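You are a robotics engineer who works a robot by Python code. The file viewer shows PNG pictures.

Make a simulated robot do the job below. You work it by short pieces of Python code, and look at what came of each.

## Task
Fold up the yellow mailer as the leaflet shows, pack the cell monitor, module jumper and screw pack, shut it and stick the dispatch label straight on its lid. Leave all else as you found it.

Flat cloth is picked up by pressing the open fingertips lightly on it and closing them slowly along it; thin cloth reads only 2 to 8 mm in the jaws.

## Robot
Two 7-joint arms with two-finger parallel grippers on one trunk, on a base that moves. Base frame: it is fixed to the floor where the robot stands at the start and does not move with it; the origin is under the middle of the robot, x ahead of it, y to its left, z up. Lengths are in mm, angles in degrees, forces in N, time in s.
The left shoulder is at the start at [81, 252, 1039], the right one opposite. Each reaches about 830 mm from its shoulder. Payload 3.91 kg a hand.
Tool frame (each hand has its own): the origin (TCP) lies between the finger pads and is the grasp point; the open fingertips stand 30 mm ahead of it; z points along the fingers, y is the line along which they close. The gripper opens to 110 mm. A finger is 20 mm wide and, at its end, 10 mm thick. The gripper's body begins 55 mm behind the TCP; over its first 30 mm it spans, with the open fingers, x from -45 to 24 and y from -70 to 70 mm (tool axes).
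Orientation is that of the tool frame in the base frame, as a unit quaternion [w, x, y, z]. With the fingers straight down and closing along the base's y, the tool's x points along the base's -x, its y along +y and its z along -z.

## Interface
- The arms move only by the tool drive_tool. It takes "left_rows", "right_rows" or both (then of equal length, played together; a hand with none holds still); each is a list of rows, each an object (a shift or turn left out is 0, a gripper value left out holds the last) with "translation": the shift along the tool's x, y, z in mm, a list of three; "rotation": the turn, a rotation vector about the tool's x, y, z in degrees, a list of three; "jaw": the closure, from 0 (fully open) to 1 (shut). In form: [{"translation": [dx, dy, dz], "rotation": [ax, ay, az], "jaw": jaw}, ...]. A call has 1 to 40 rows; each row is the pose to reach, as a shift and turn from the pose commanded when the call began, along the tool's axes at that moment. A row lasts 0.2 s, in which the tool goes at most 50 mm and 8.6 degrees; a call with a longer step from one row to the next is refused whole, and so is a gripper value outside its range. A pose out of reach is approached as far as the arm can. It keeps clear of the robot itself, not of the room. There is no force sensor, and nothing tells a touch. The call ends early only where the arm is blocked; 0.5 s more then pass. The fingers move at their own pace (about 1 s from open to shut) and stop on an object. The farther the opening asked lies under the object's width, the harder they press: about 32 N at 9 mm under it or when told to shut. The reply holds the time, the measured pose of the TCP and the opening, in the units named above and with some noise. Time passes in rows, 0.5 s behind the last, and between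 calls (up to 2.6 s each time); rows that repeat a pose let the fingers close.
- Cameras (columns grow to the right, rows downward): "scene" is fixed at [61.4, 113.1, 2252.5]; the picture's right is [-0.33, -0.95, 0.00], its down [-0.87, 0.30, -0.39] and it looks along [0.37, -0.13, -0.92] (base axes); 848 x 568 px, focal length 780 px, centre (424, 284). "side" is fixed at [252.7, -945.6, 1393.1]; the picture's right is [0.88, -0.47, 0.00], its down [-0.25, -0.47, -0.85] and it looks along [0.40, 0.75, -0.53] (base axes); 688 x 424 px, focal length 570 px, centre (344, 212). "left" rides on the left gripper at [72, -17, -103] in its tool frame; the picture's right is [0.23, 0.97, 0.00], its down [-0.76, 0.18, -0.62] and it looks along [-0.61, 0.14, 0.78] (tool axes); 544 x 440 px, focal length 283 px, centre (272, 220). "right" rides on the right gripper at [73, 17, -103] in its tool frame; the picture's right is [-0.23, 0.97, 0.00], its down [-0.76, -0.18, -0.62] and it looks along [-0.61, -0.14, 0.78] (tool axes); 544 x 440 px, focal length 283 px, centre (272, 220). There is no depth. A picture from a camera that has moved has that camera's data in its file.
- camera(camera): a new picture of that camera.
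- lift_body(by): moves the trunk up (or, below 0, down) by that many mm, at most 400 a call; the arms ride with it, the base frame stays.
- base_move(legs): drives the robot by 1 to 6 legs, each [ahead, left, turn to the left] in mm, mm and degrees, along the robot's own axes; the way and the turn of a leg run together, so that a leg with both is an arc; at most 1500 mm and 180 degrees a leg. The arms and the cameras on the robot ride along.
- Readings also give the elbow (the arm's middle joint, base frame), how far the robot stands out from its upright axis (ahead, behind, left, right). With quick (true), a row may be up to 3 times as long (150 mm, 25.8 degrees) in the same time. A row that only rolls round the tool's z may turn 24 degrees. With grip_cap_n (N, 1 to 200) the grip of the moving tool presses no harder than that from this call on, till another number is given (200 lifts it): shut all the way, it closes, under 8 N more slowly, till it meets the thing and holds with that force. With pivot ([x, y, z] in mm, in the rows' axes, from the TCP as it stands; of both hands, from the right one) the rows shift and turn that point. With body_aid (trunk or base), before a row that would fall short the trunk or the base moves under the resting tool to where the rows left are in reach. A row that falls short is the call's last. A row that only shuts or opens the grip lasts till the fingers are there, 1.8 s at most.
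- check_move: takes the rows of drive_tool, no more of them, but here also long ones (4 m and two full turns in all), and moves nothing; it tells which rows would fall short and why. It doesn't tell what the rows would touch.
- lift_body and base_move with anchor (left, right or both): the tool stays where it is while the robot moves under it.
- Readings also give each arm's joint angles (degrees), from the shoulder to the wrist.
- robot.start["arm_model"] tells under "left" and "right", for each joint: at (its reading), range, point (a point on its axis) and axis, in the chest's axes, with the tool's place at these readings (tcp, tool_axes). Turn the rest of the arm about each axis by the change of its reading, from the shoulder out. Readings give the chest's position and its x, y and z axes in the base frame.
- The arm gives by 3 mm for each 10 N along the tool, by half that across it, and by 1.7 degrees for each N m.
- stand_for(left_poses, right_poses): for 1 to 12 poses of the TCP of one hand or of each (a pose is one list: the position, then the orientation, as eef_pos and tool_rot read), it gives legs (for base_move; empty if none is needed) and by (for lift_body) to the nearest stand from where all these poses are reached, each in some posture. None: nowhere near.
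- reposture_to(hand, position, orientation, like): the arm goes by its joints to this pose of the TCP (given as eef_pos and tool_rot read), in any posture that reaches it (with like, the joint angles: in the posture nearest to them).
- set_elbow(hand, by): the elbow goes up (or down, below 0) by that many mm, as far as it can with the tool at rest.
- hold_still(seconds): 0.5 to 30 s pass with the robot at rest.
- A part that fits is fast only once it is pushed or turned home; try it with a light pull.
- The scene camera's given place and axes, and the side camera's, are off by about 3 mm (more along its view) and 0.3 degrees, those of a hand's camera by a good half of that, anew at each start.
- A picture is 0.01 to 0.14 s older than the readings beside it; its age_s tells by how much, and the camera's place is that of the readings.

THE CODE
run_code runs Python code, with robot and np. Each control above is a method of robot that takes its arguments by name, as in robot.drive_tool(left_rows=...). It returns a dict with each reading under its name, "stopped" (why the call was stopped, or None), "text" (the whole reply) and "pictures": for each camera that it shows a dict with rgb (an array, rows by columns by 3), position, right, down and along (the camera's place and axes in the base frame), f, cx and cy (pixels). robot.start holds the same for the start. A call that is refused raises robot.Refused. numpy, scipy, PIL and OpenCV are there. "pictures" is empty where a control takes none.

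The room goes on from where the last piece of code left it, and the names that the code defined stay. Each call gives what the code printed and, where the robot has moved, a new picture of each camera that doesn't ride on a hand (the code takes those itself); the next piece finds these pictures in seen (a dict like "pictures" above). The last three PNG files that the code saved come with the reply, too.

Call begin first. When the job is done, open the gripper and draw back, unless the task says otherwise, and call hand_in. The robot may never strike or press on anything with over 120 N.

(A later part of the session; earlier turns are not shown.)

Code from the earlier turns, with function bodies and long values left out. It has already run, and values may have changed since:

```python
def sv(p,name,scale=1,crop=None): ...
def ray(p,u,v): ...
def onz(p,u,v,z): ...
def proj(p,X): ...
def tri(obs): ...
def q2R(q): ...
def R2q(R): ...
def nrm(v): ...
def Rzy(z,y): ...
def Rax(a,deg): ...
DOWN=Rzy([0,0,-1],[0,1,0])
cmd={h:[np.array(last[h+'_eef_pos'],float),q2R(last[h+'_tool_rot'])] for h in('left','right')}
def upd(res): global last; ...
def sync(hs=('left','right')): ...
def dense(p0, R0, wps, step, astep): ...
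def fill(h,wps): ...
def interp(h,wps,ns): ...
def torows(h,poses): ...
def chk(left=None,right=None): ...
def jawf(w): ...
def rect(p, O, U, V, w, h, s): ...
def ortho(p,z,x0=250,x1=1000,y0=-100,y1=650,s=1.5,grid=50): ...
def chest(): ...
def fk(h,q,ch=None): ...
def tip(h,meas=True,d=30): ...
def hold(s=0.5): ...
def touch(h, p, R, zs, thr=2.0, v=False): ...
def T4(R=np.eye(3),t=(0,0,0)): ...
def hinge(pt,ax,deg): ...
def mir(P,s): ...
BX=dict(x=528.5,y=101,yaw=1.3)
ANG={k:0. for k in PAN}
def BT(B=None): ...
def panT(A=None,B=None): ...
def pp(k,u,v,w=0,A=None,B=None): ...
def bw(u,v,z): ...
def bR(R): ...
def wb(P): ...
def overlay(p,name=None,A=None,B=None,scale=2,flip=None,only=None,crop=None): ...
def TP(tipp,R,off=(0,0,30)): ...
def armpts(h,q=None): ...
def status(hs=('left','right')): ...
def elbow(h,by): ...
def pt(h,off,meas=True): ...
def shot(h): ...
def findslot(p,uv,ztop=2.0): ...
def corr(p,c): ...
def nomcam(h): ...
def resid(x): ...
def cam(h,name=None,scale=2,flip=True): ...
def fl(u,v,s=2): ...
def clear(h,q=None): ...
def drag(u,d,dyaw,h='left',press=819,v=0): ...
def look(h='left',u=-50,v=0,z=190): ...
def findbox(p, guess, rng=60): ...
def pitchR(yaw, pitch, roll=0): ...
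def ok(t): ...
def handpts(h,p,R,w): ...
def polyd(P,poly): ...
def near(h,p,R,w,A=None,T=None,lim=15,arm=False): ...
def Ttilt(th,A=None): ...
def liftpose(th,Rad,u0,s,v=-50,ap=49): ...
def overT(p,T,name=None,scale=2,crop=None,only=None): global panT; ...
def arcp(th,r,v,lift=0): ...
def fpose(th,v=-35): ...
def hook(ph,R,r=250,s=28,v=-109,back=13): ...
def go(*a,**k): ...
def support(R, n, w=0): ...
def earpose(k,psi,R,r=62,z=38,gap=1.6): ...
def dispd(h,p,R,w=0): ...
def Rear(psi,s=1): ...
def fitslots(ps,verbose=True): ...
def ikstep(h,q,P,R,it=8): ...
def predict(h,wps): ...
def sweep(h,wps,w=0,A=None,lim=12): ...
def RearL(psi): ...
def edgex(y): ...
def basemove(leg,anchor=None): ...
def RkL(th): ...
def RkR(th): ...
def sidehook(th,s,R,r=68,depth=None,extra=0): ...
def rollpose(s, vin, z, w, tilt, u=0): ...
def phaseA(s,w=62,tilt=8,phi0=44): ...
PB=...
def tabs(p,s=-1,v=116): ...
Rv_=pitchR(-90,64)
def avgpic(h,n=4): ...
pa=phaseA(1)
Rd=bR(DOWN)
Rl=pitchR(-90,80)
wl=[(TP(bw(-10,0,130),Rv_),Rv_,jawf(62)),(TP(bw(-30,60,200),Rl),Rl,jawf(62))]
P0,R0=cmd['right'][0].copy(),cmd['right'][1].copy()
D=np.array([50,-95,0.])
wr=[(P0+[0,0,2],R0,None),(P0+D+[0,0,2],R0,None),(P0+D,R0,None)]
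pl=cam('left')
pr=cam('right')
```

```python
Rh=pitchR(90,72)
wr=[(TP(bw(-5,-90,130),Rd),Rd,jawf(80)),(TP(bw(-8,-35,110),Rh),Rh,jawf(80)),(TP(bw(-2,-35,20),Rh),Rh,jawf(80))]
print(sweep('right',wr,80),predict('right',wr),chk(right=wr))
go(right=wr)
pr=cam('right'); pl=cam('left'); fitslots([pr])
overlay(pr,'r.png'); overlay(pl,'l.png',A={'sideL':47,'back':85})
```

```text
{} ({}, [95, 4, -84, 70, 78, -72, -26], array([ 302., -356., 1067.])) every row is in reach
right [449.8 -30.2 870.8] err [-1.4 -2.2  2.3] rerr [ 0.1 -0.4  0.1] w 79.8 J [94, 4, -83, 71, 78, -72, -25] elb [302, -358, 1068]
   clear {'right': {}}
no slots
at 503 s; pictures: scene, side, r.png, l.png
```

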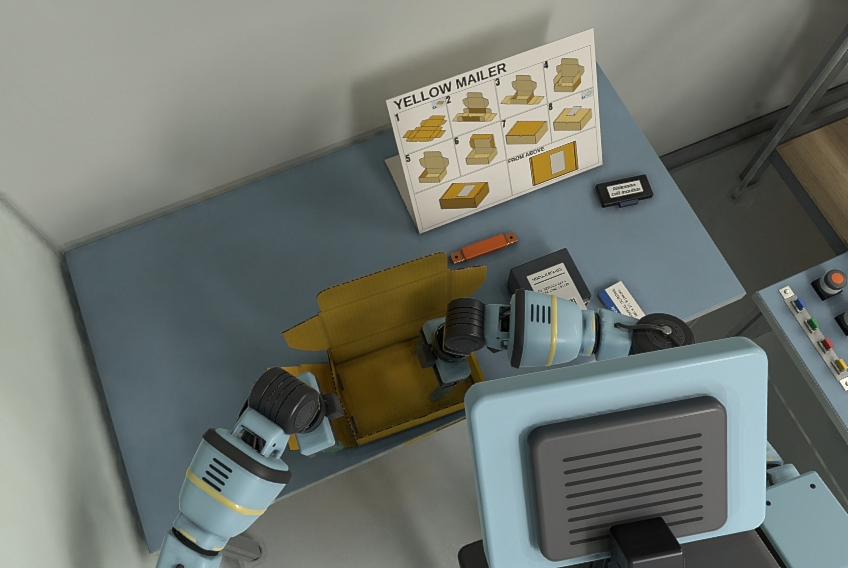

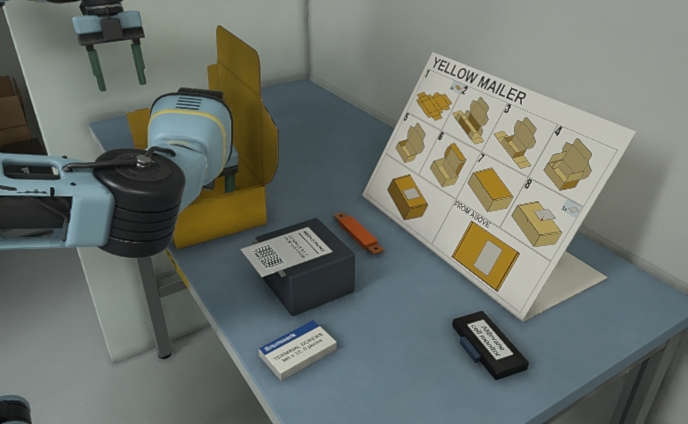

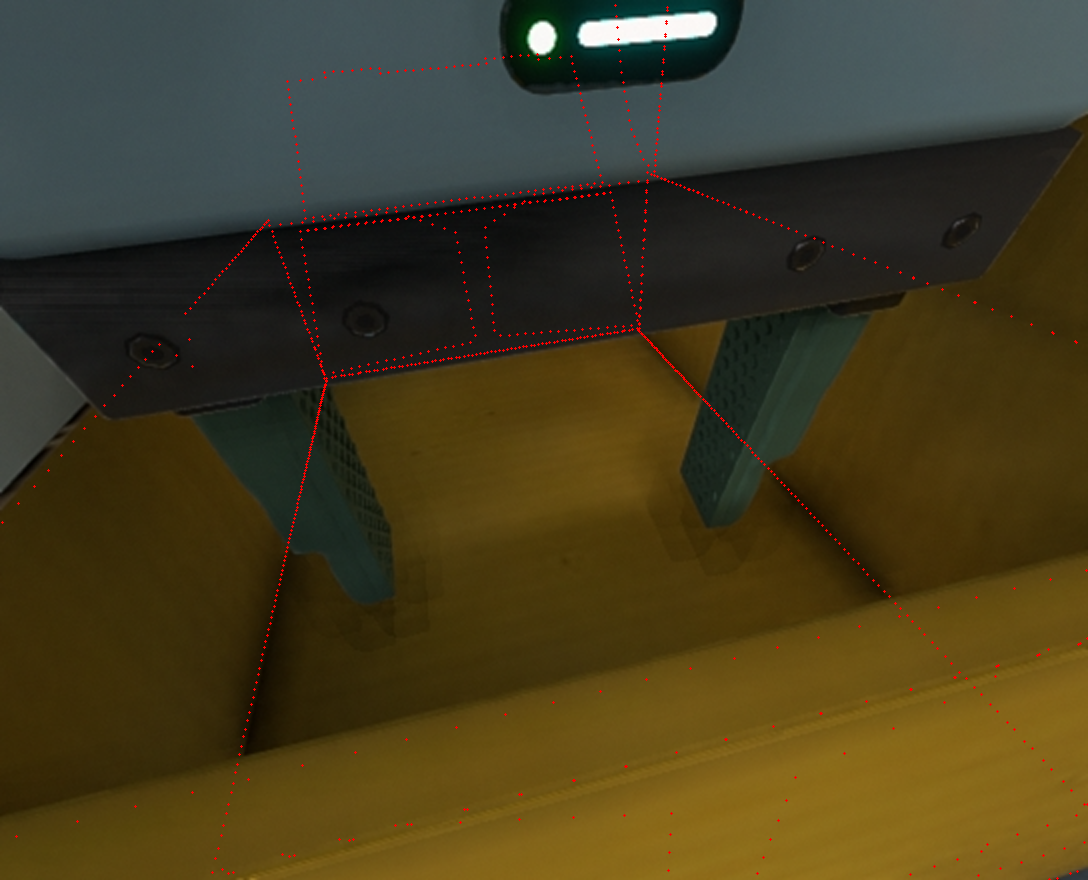

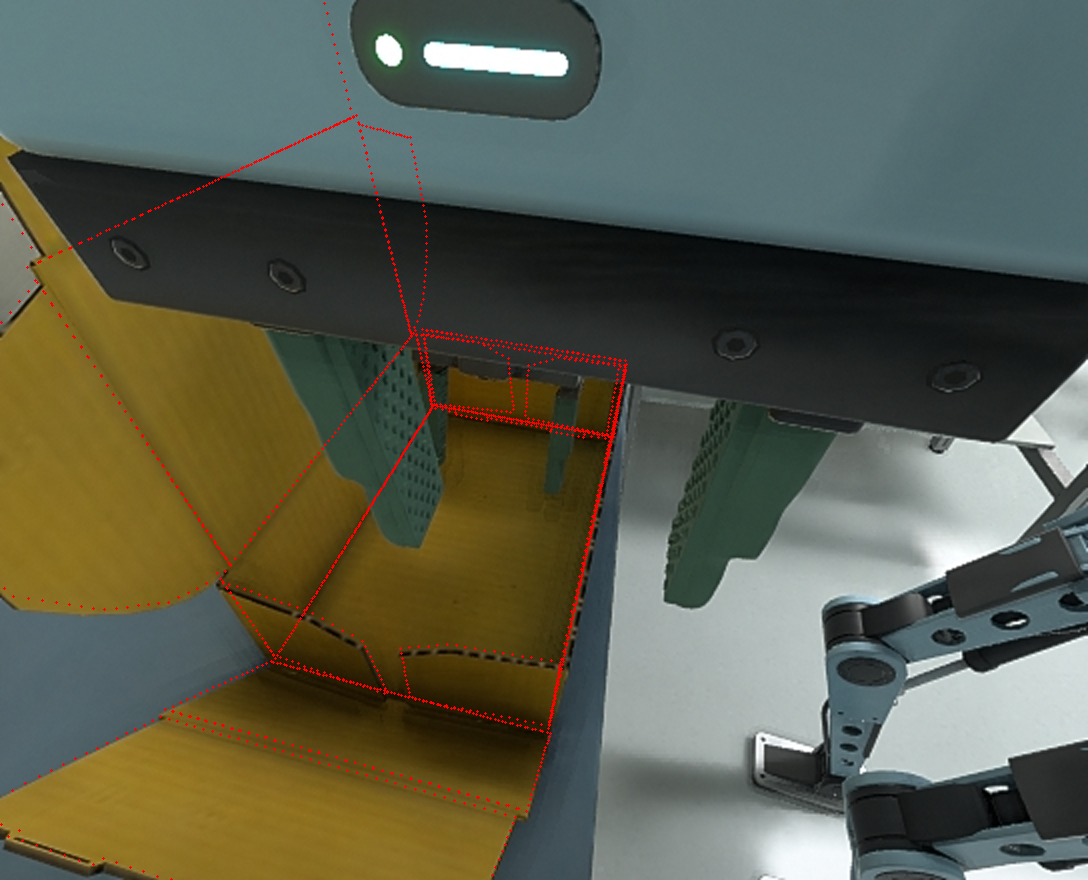

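```python
ANG.update(sideL=47,back=85)
Rh=pitchR(90,76)
print(near('right',TP(bw(-2,-35,4),Rh),Rh,80,lim=25))
go(right=[(TP(bw(-2,-35,15),Rh),Rh,jawf(80))]); go(right=[(TP(bw(-2,-35,-1.5),Rh),Rh,jawf(80))],step=8)
pa=phaseA(1)
wl=[rollpose(1,200,190,62,8),rollpose(1,256,150,62,8),rollpose(1,256,97,62,8)]
print(sweep('left',wl,62),predict('left',wl+[p[2] for p in pa]),chk(left=wl))
```

```text
{'fing-base': 0, 'fing-front': 20, 'body-front': 12, 'body-back': 20, 'body-lid': 20}
right [449.2 -27.  864.8] err [-2.  -1.   0.7] rerr [ 0.1 -0.3 -0. ] w 79.8 J [95, 1, -85, 69, 77, -75, -25] elb [300, -342, 1072]
   clear {'right': {}}
right [453.1 -26.7 853.3] err [ 1.9 -0.7  5.7] rerr [-0.  -0.1  0.1] w 79.7 J [94, 1, -85, 66, 77, -74, -26] elb [299, -338, 1067]
   clear {'right': {}}
{} ({'lwall': 41}, [103, 47, -86, 96, 88, -82, 49], array([ 228.,  362., 1133.])) every row is in reach
at 504 s; pictures: scene, side
```

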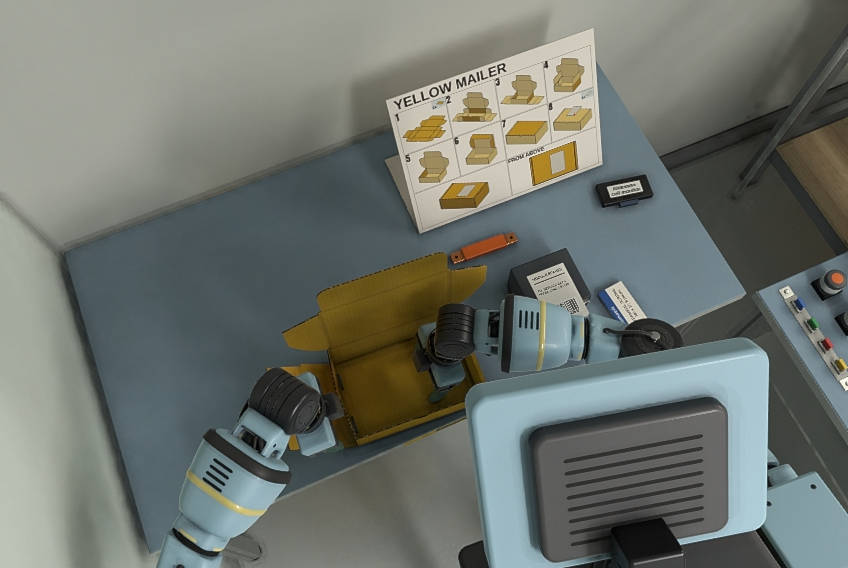

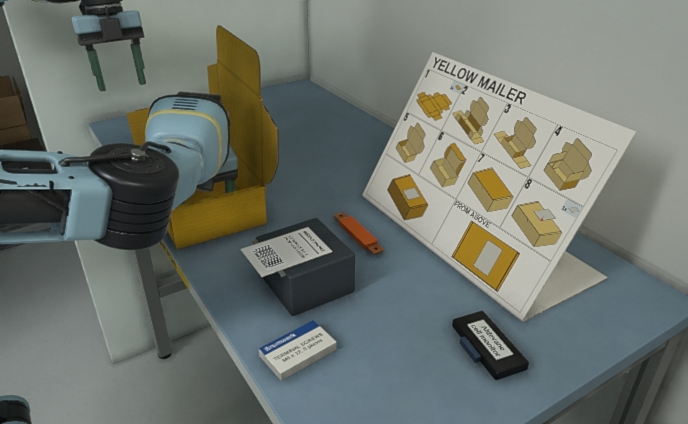

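```python
go(left=wl)
pl=cam('left'); overlay(pl,'l0.png')
go(left=[p[2] for p in pa[:9]],step=14)
pl=cam('left'); overlay(pl,'l.png',A={'sideL':90,'feL':90,'beL':90})
```

```text
left [449.5 307.3 942.8] err [-1.2  0.2  0.4] rerr [ 0.1 -0.1 -0.2] w 61.6 J [104, 64, -84, 87, 93, -84, 23] elb [154, 425, 1147]
   clear {'left': {'lwall': 40}}
left [451.7 183.8 991.5] err [ 0.1 -1.2  1.5] rerr [ 0.1 -0.1 -0.2] w 61.5 J [109, 54, -83, 96, 94, -89, 42] elb [203, 393, 1158]
   clear {'left': {'lwall': 69}}
at 512 s; pictures: scene, side, l0.png, l.png
```

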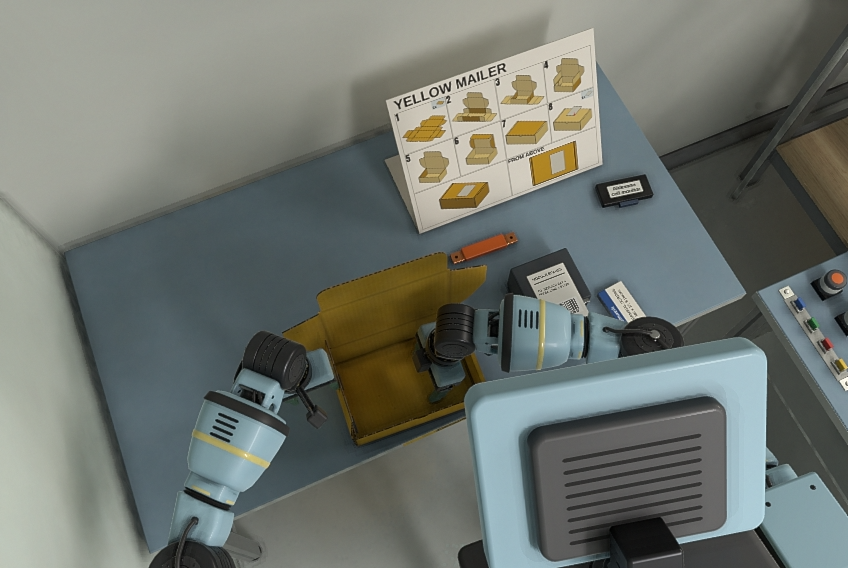

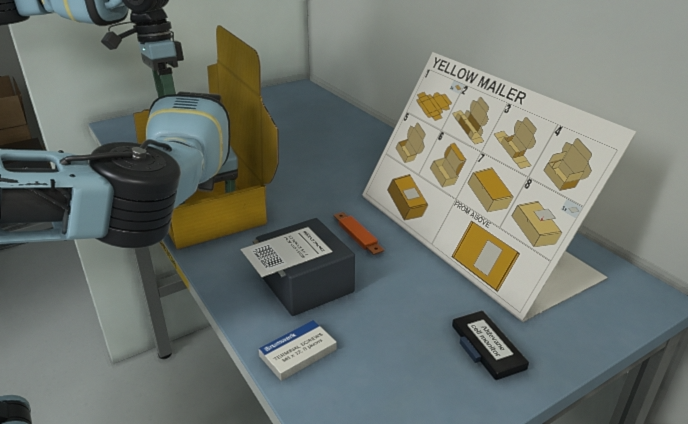

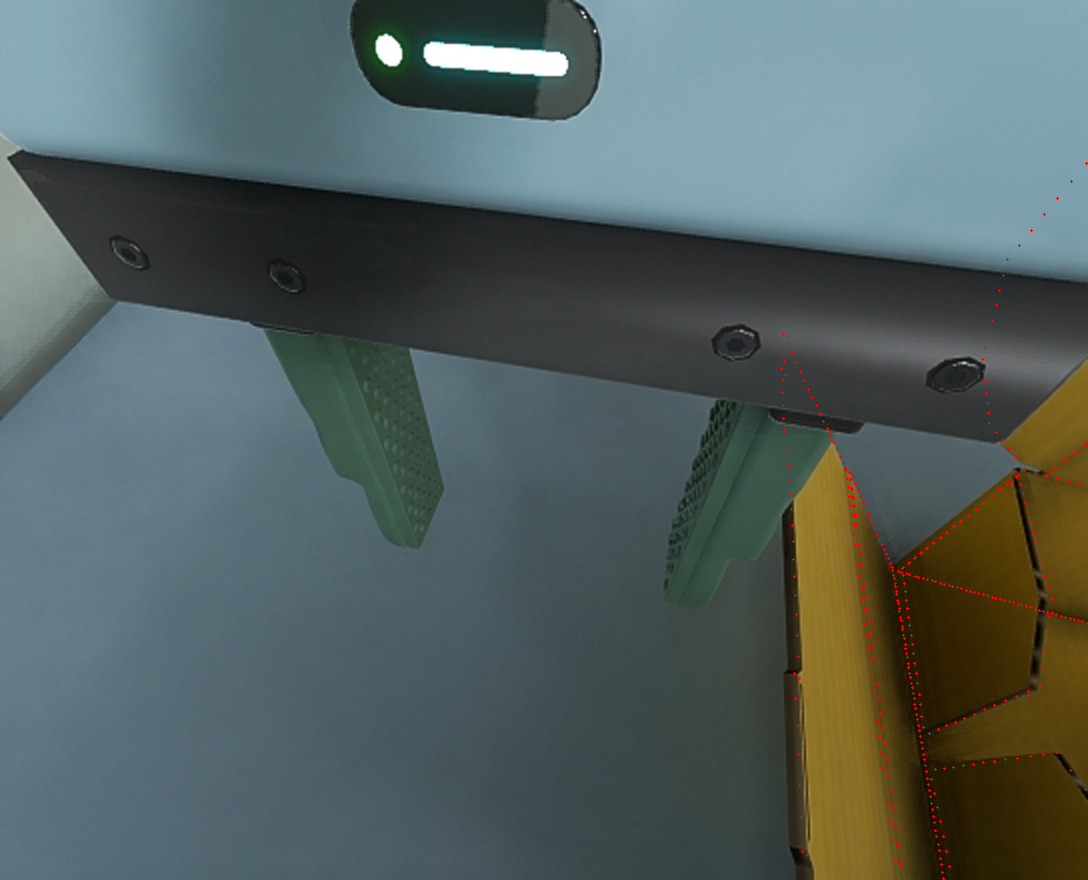

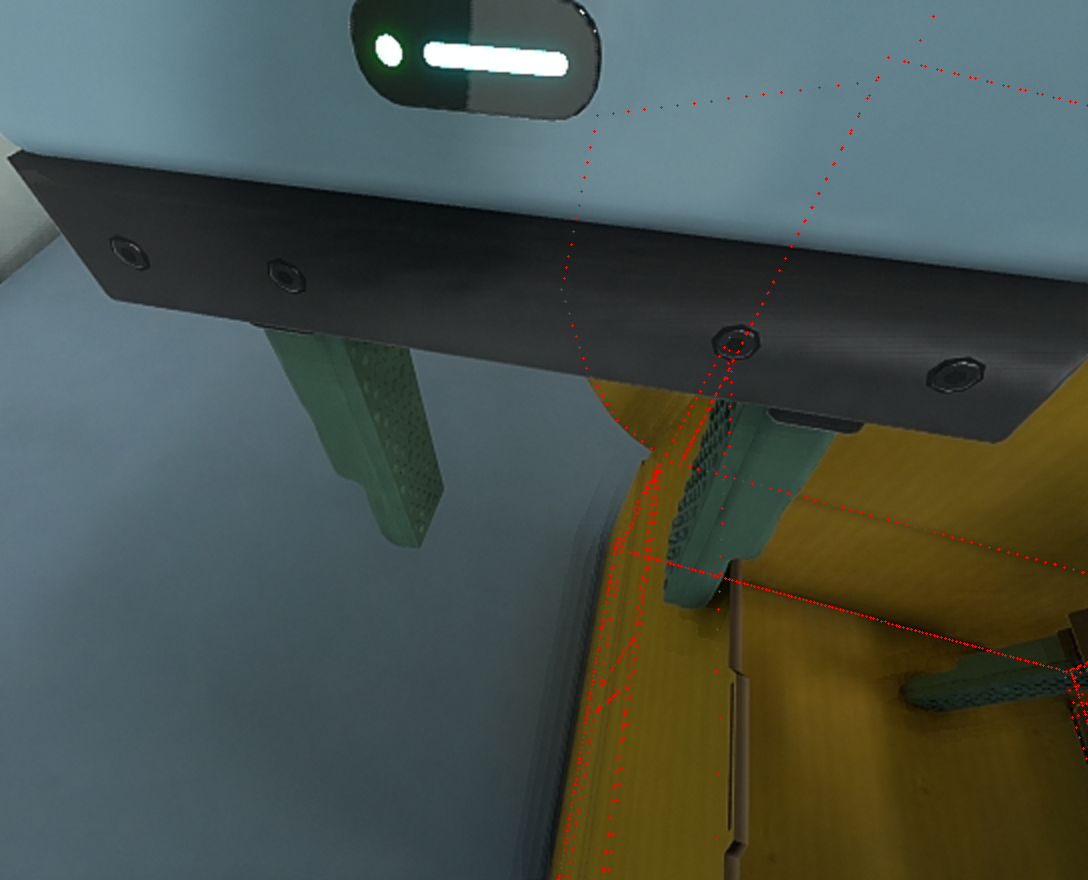

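```python
go(left=[p[2] for p in pa[9:]],step=10)
ANG.update(sideL=90,feL=90,beL=90,spL=45,inL=45)
pl=cam('left'); overlay(pl,'l.png')
```

```text
left [451.5 123.2 928.8] err [-0.6 -0.4  0.8] rerr [-0.  -0.2 -0.1] w 61.6 J [103, 47, -86, 97, 88, -82, 50] elb [228, 364, 1127]
   clear {'left': {}}
at 516 s; pictures: scene, side, l.png
```

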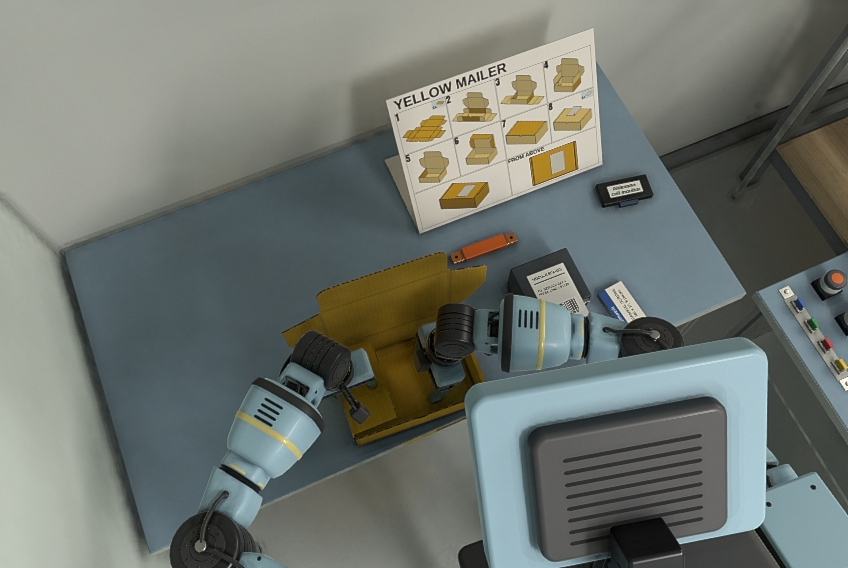

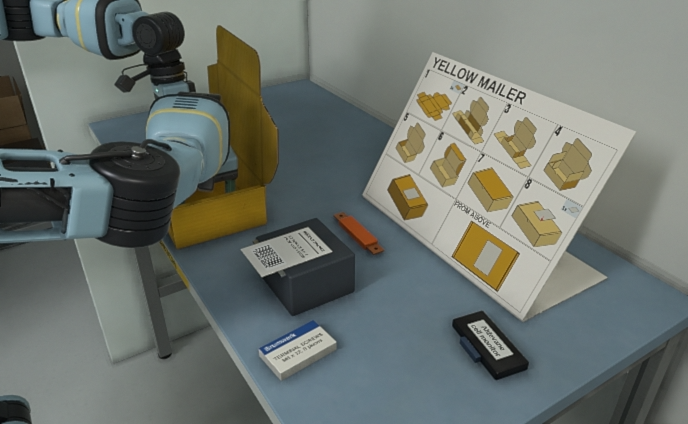

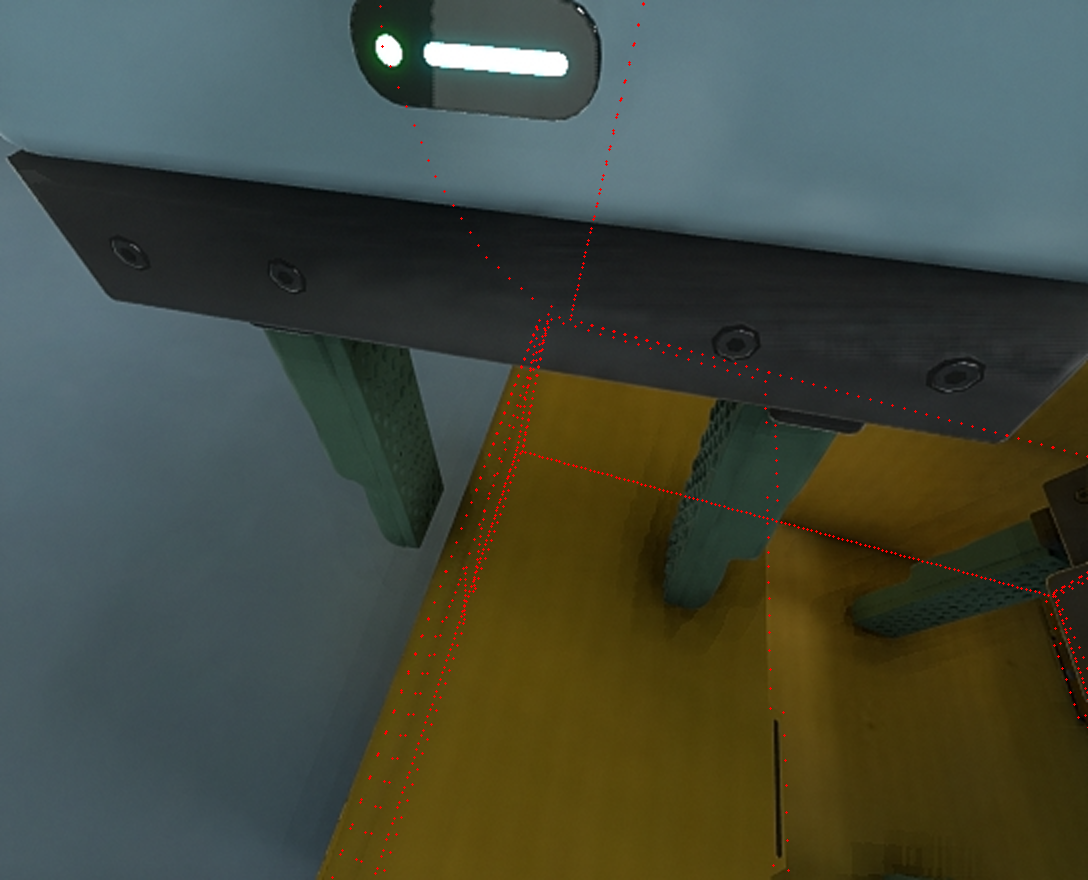

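```python
go(left=[rollpose(1,*p) for p in PB[:4]],step=6)
pl=cam('left','l0.png')
go(left=[rollpose(1,*p) for p in PB[4:8]],step=5)
pl=cam('left','l.png')
```

```text
left [451.6 118.9 905.7] err [-0.5  0.2  0.8] rerr [ 0.2 -0.7  0.1] w 57.1 J [103, 46, -89, 96, 86, -80, 51] elb [235, 356, 1127]
   clear {'left': {}}
left [452.1 125.6 877.8] err [ 0.1 -1.7  1.4] rerr [ 0.1 -0.3 -0.2] w 34.5 J [101, 44, -91, 95, 82, -80, 51] elb [239, 348, 1119]
   clear {'left': {}}
at 520 s; pictures: scene, side, l0.png, l.png
```

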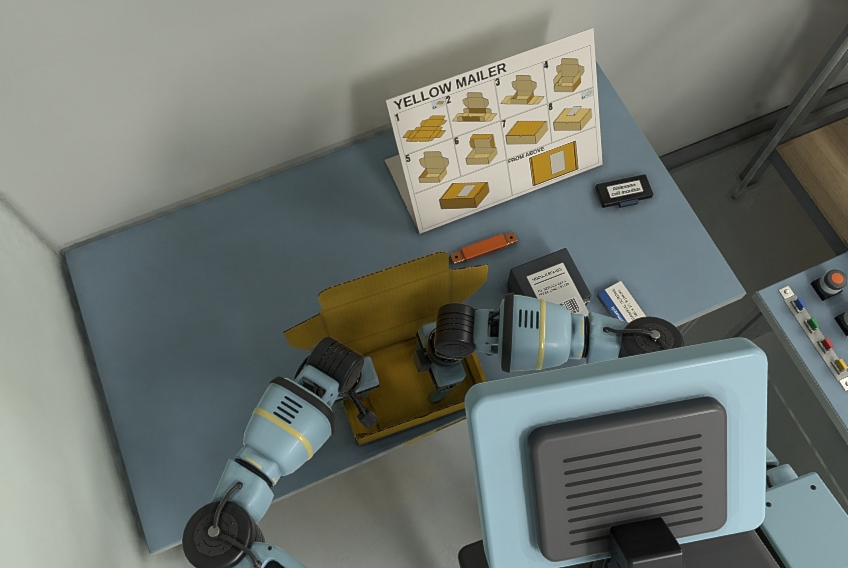

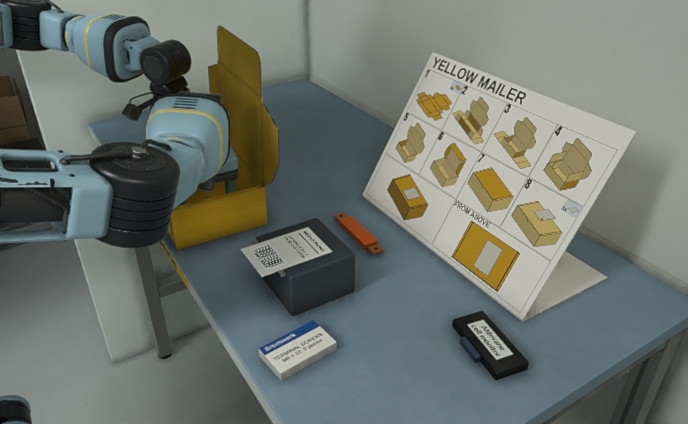

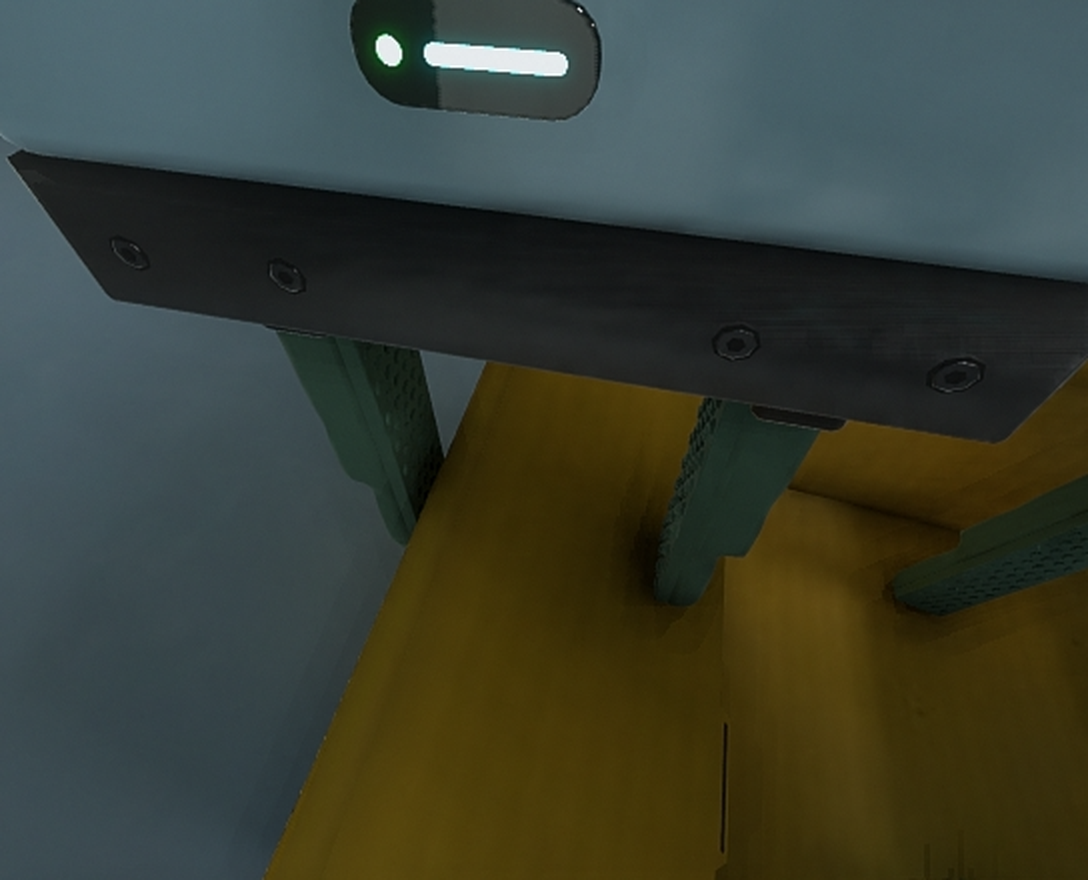

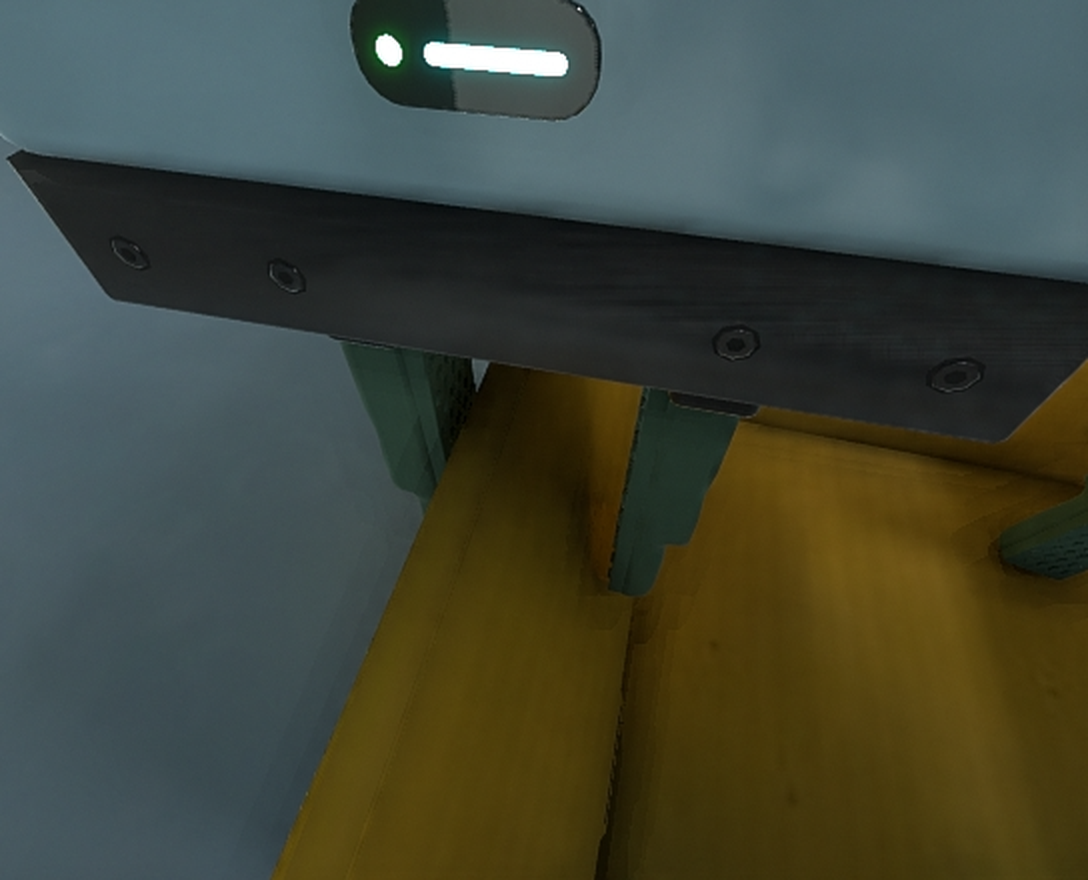

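```python
pr=cam('right'); pl=cam('left')
overlay(pr,'r.png',only=['base','sideR','spR','inR','front','back']); overlay(pl,'l.png',A={'spL':80,'inL':75},only=['base','sideL','spL','inL','front','back'])
ps=cam('scene'); overlay(ps,'s.png',scale=4,crop=(260,230,520,470),A={'spL':80,'inL':75})
```

```text
at 520 s; pictures: r.png, l.png, s.png
```

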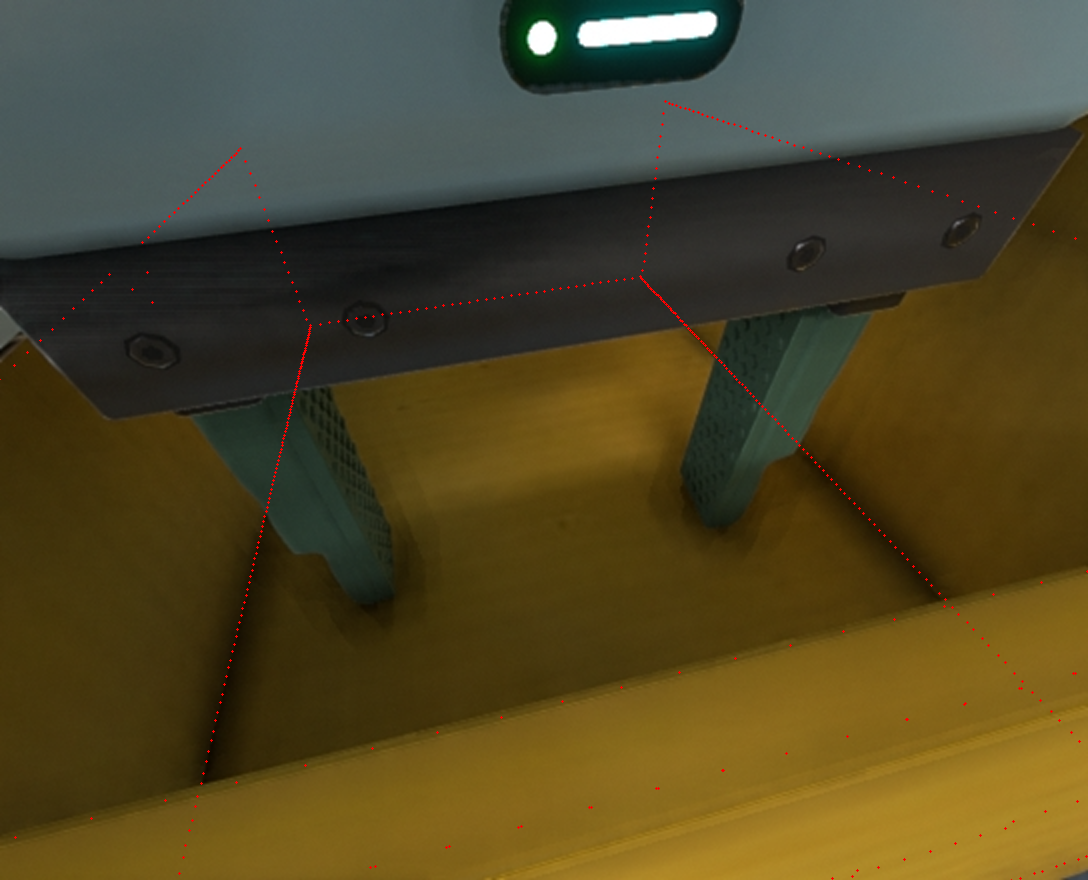

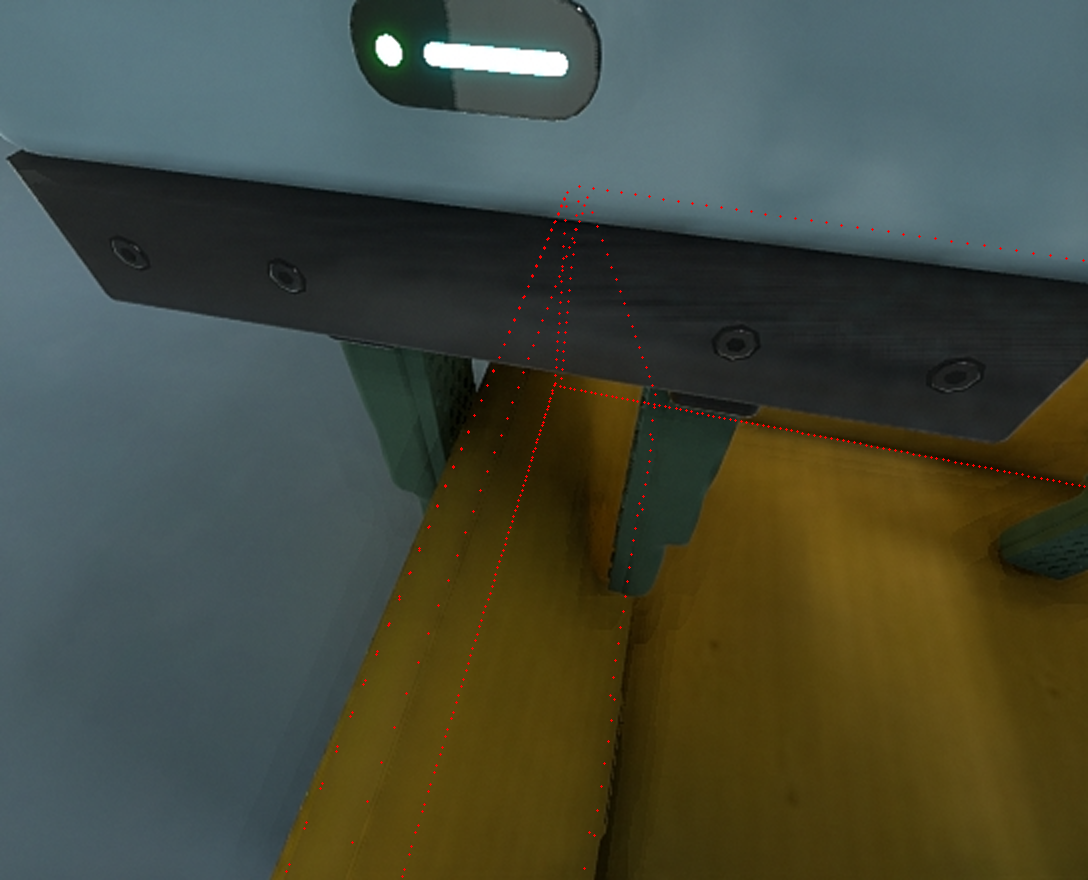

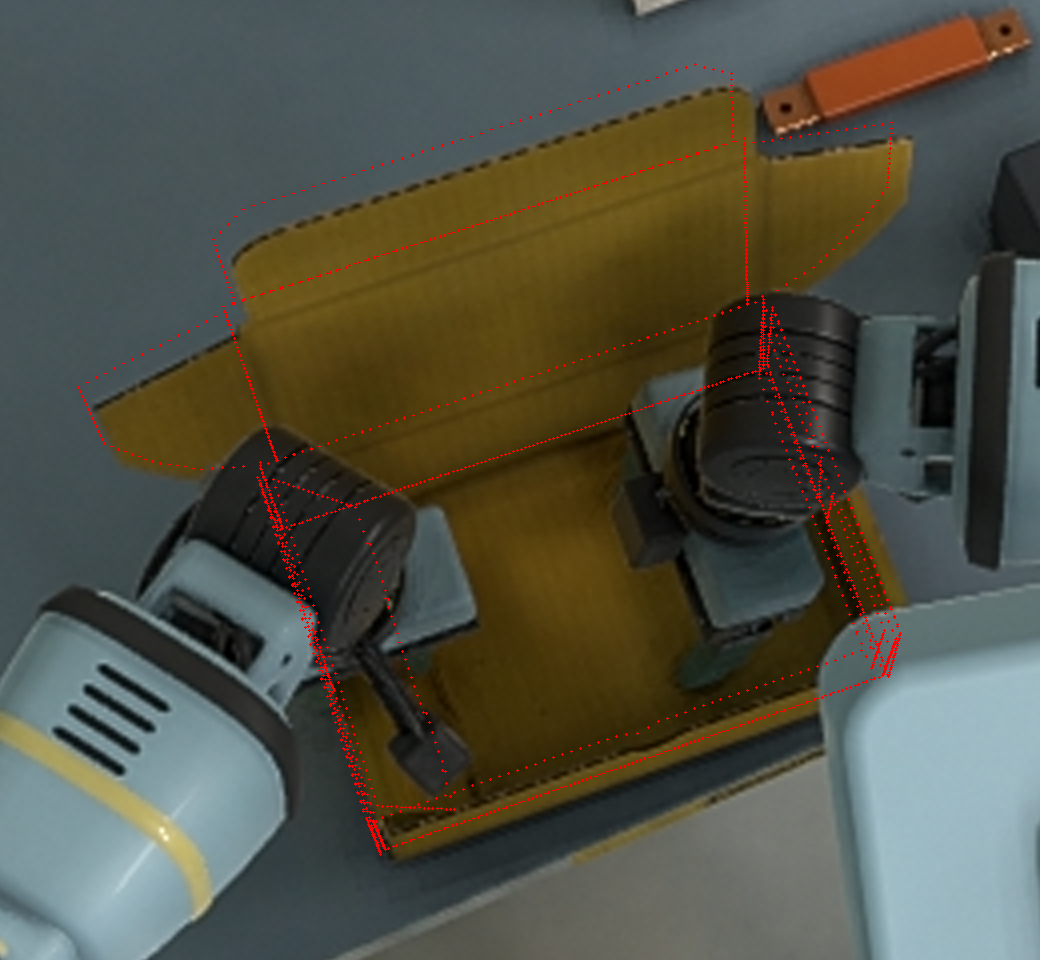

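```python
BX['y']-=2.7
for p in [(101,27,29,-1),(106,28,25,-4),(110,29,23,-6)]:
    go(left=[rollpose(1,*p)],step=4,astep=3); hold(0.5); print(p,wb(tip('left')))
pl=cam('left'); overlay(pl,'l.png',A={'spL':85,'inL':88},only=['base','sideL','spL','inL','front','back'])
```

```text
left [451.4 127.4 877.7] err [-0.6 -1.1  0.5] rerr [-0.4 -0.2  0. ] w 29.4 J [102, 43, -92, 95, 80, -82, 52] elb [241, 347, 1118]
   clear {'left': {}}
(101, 27, 29, -1) [ -0.4 114.3  27.7]
left [452.1 129.2 878.7] err [ 0.1 -0.7 -0.1] rerr [-0.8 -0.2  0. ] w 28.1 J [102, 42, -92, 94, 79, -84, 53] elb [246, 344, 1121]
   clear {'left': {}}
(106, 28, 25, -4) [  0.2 117.3  28.7]
left [451.1 130.2 881.3] err [-0.9 -1.6  1.3] rerr [-2.  -0.3 -0.1] w 28.1 J [103, 42, -92, 95, 79, -84, 54] elb [250, 340, 1122]
   clear {'left': {}}
(110, 29, 23, -6) [ -0.8 118.9  31.4]
at 524 s; pictures: scene, side, l.png
```

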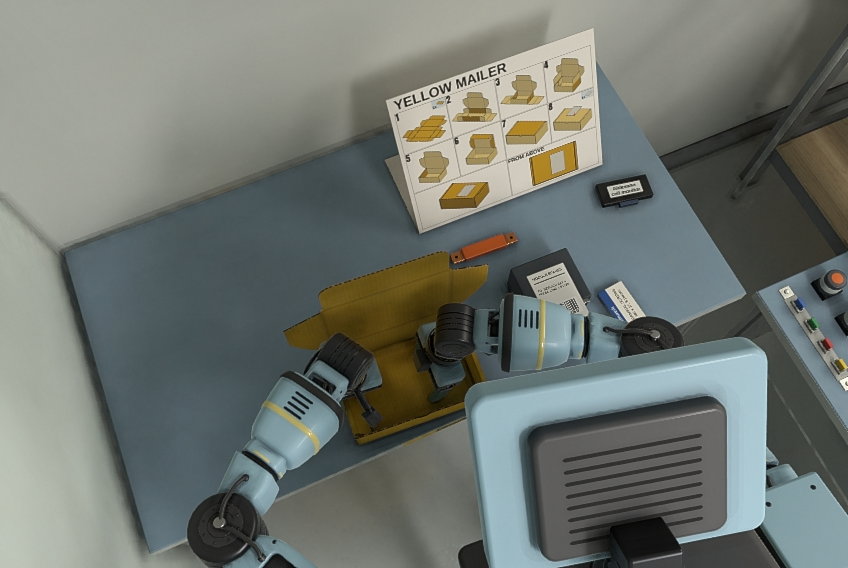

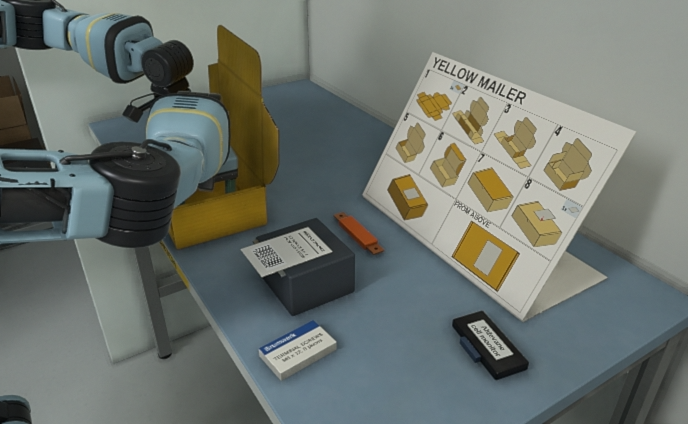

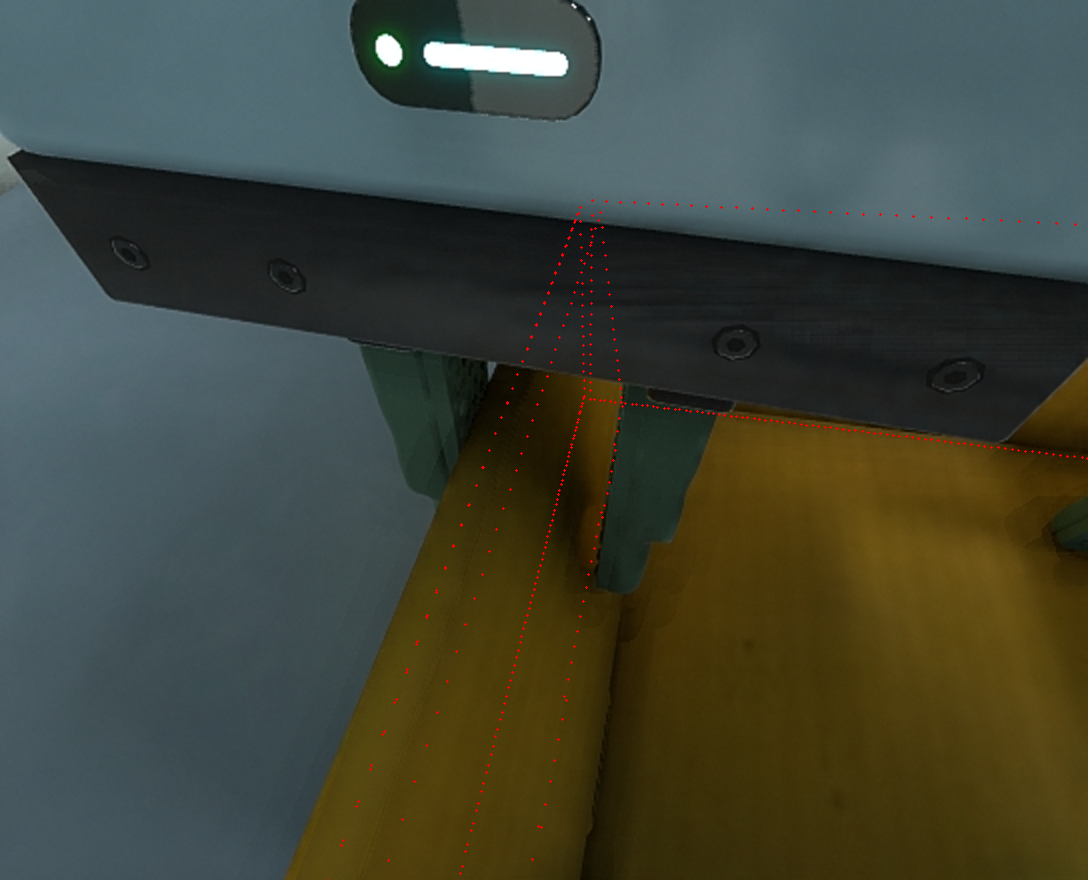

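```python
for p in [(108,32,23,-3),(109,35,23,-3),(112,37,18,-3)]:
    go(left=[rollpose(1,*p)],step=3,astep=3); hold(0.5); print(p,wb(tip('left')))
pl=cam('left'); overlay(pl,'l.png',A={'spL':85,'inL':88},only=['base','sideL','spL','inL','front','back'])
```

```text
left [452.2 129.  881.6] err [ 0.2 -2.5 -1. ] rerr [-0.9 -0.1  0. ] w 25.5 J [102, 43, -92, 95, 80, -83, 53] elb [242, 344, 1122]
   clear {'left': {}}
(108, 32, 23, -3) [  0.3 116.6  32.1]
left [452.3 130.4 885.8] err [ 0.3 -2.1  0.2] rerr [-0.8 -0.1  0. ] w 25.3 J [102, 43, -91, 95, 80, -84, 53] elb [241, 346, 1123]
   clear {'left': {}}
(109, 35, 23, -3) [  0.3 118.3  35.7]
left [452.2 131.6 885.8] err [ 0.2 -1.4 -1.6] rerr [-1.2 -0.2  0. ] w 22.2 J [102, 44, -91, 95, 80, -84, 53] elb [240, 347, 1123]
   clear {'left': {}}
(112, 37, 18, -3) [  0.2 119.   35.9]
at 527 s; pictures: scene, side, l.png
```

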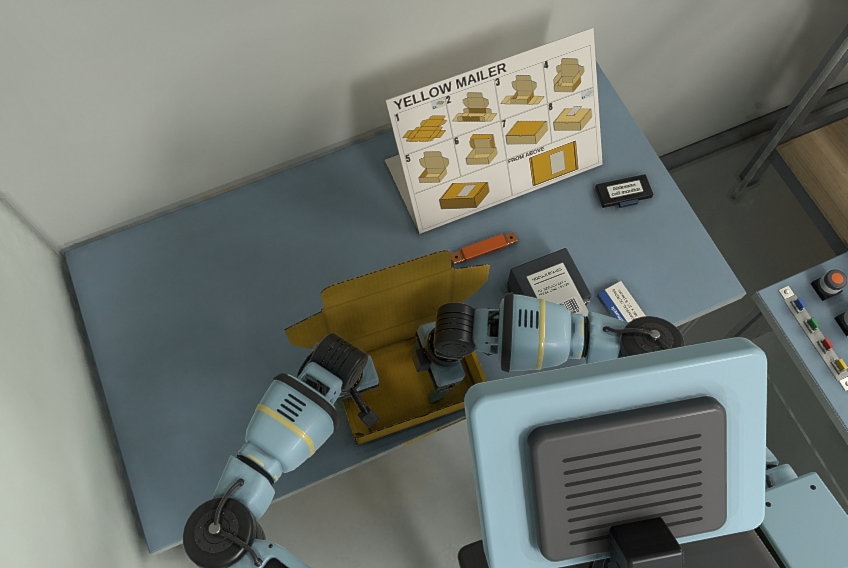

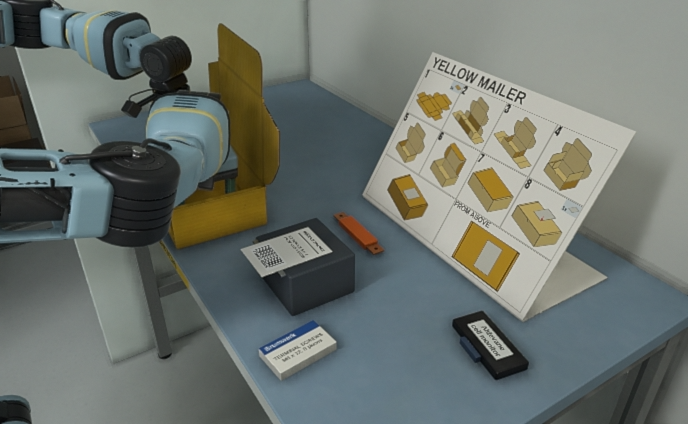

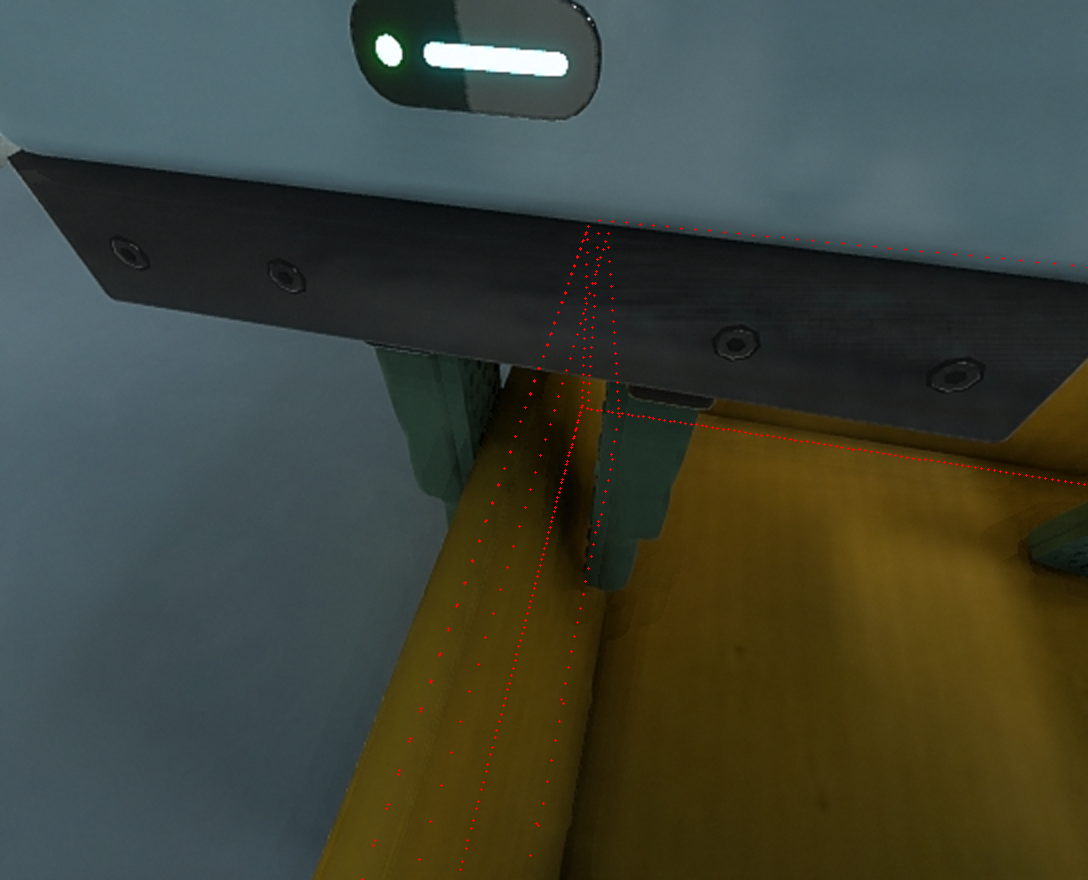

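```python
go(left=[rollpose(1,105,31,28,-1)],step=3,astep=3); hold(0.5)
go(left=[rollpose(1,96,30,38,0)],step=5); hold(0.5)
pl=cam('left'); overlay(pl,'l0.png',A={'spL':80,'inL':86},only=['base','sideL','spL','inL','front','back'])
pr=cam('right');overlay(pr,'r.png',only=['base','sideR','spR','inR','front','back'])
```

```text
left [451.2 130.9 883.3] err [-0.8 -1.1  2.1] rerr [ 0.1 -0.3  0. ] w 28.2 J [102, 44, -91, 95, 80, -83, 52] elb [241, 348, 1120]
   clear {'left': {}}
left [453.4 127.9 880.7] err [ 1.4 -0.6  0.7] rerr [ 0.1 -0.1  0. ] w 37.3 J [102, 44, -91, 94, 81, -82, 52] elb [240, 347, 1117]
   clear {'left': {}}
at 529 s; pictures: scene, side, l0.png, r.png
```

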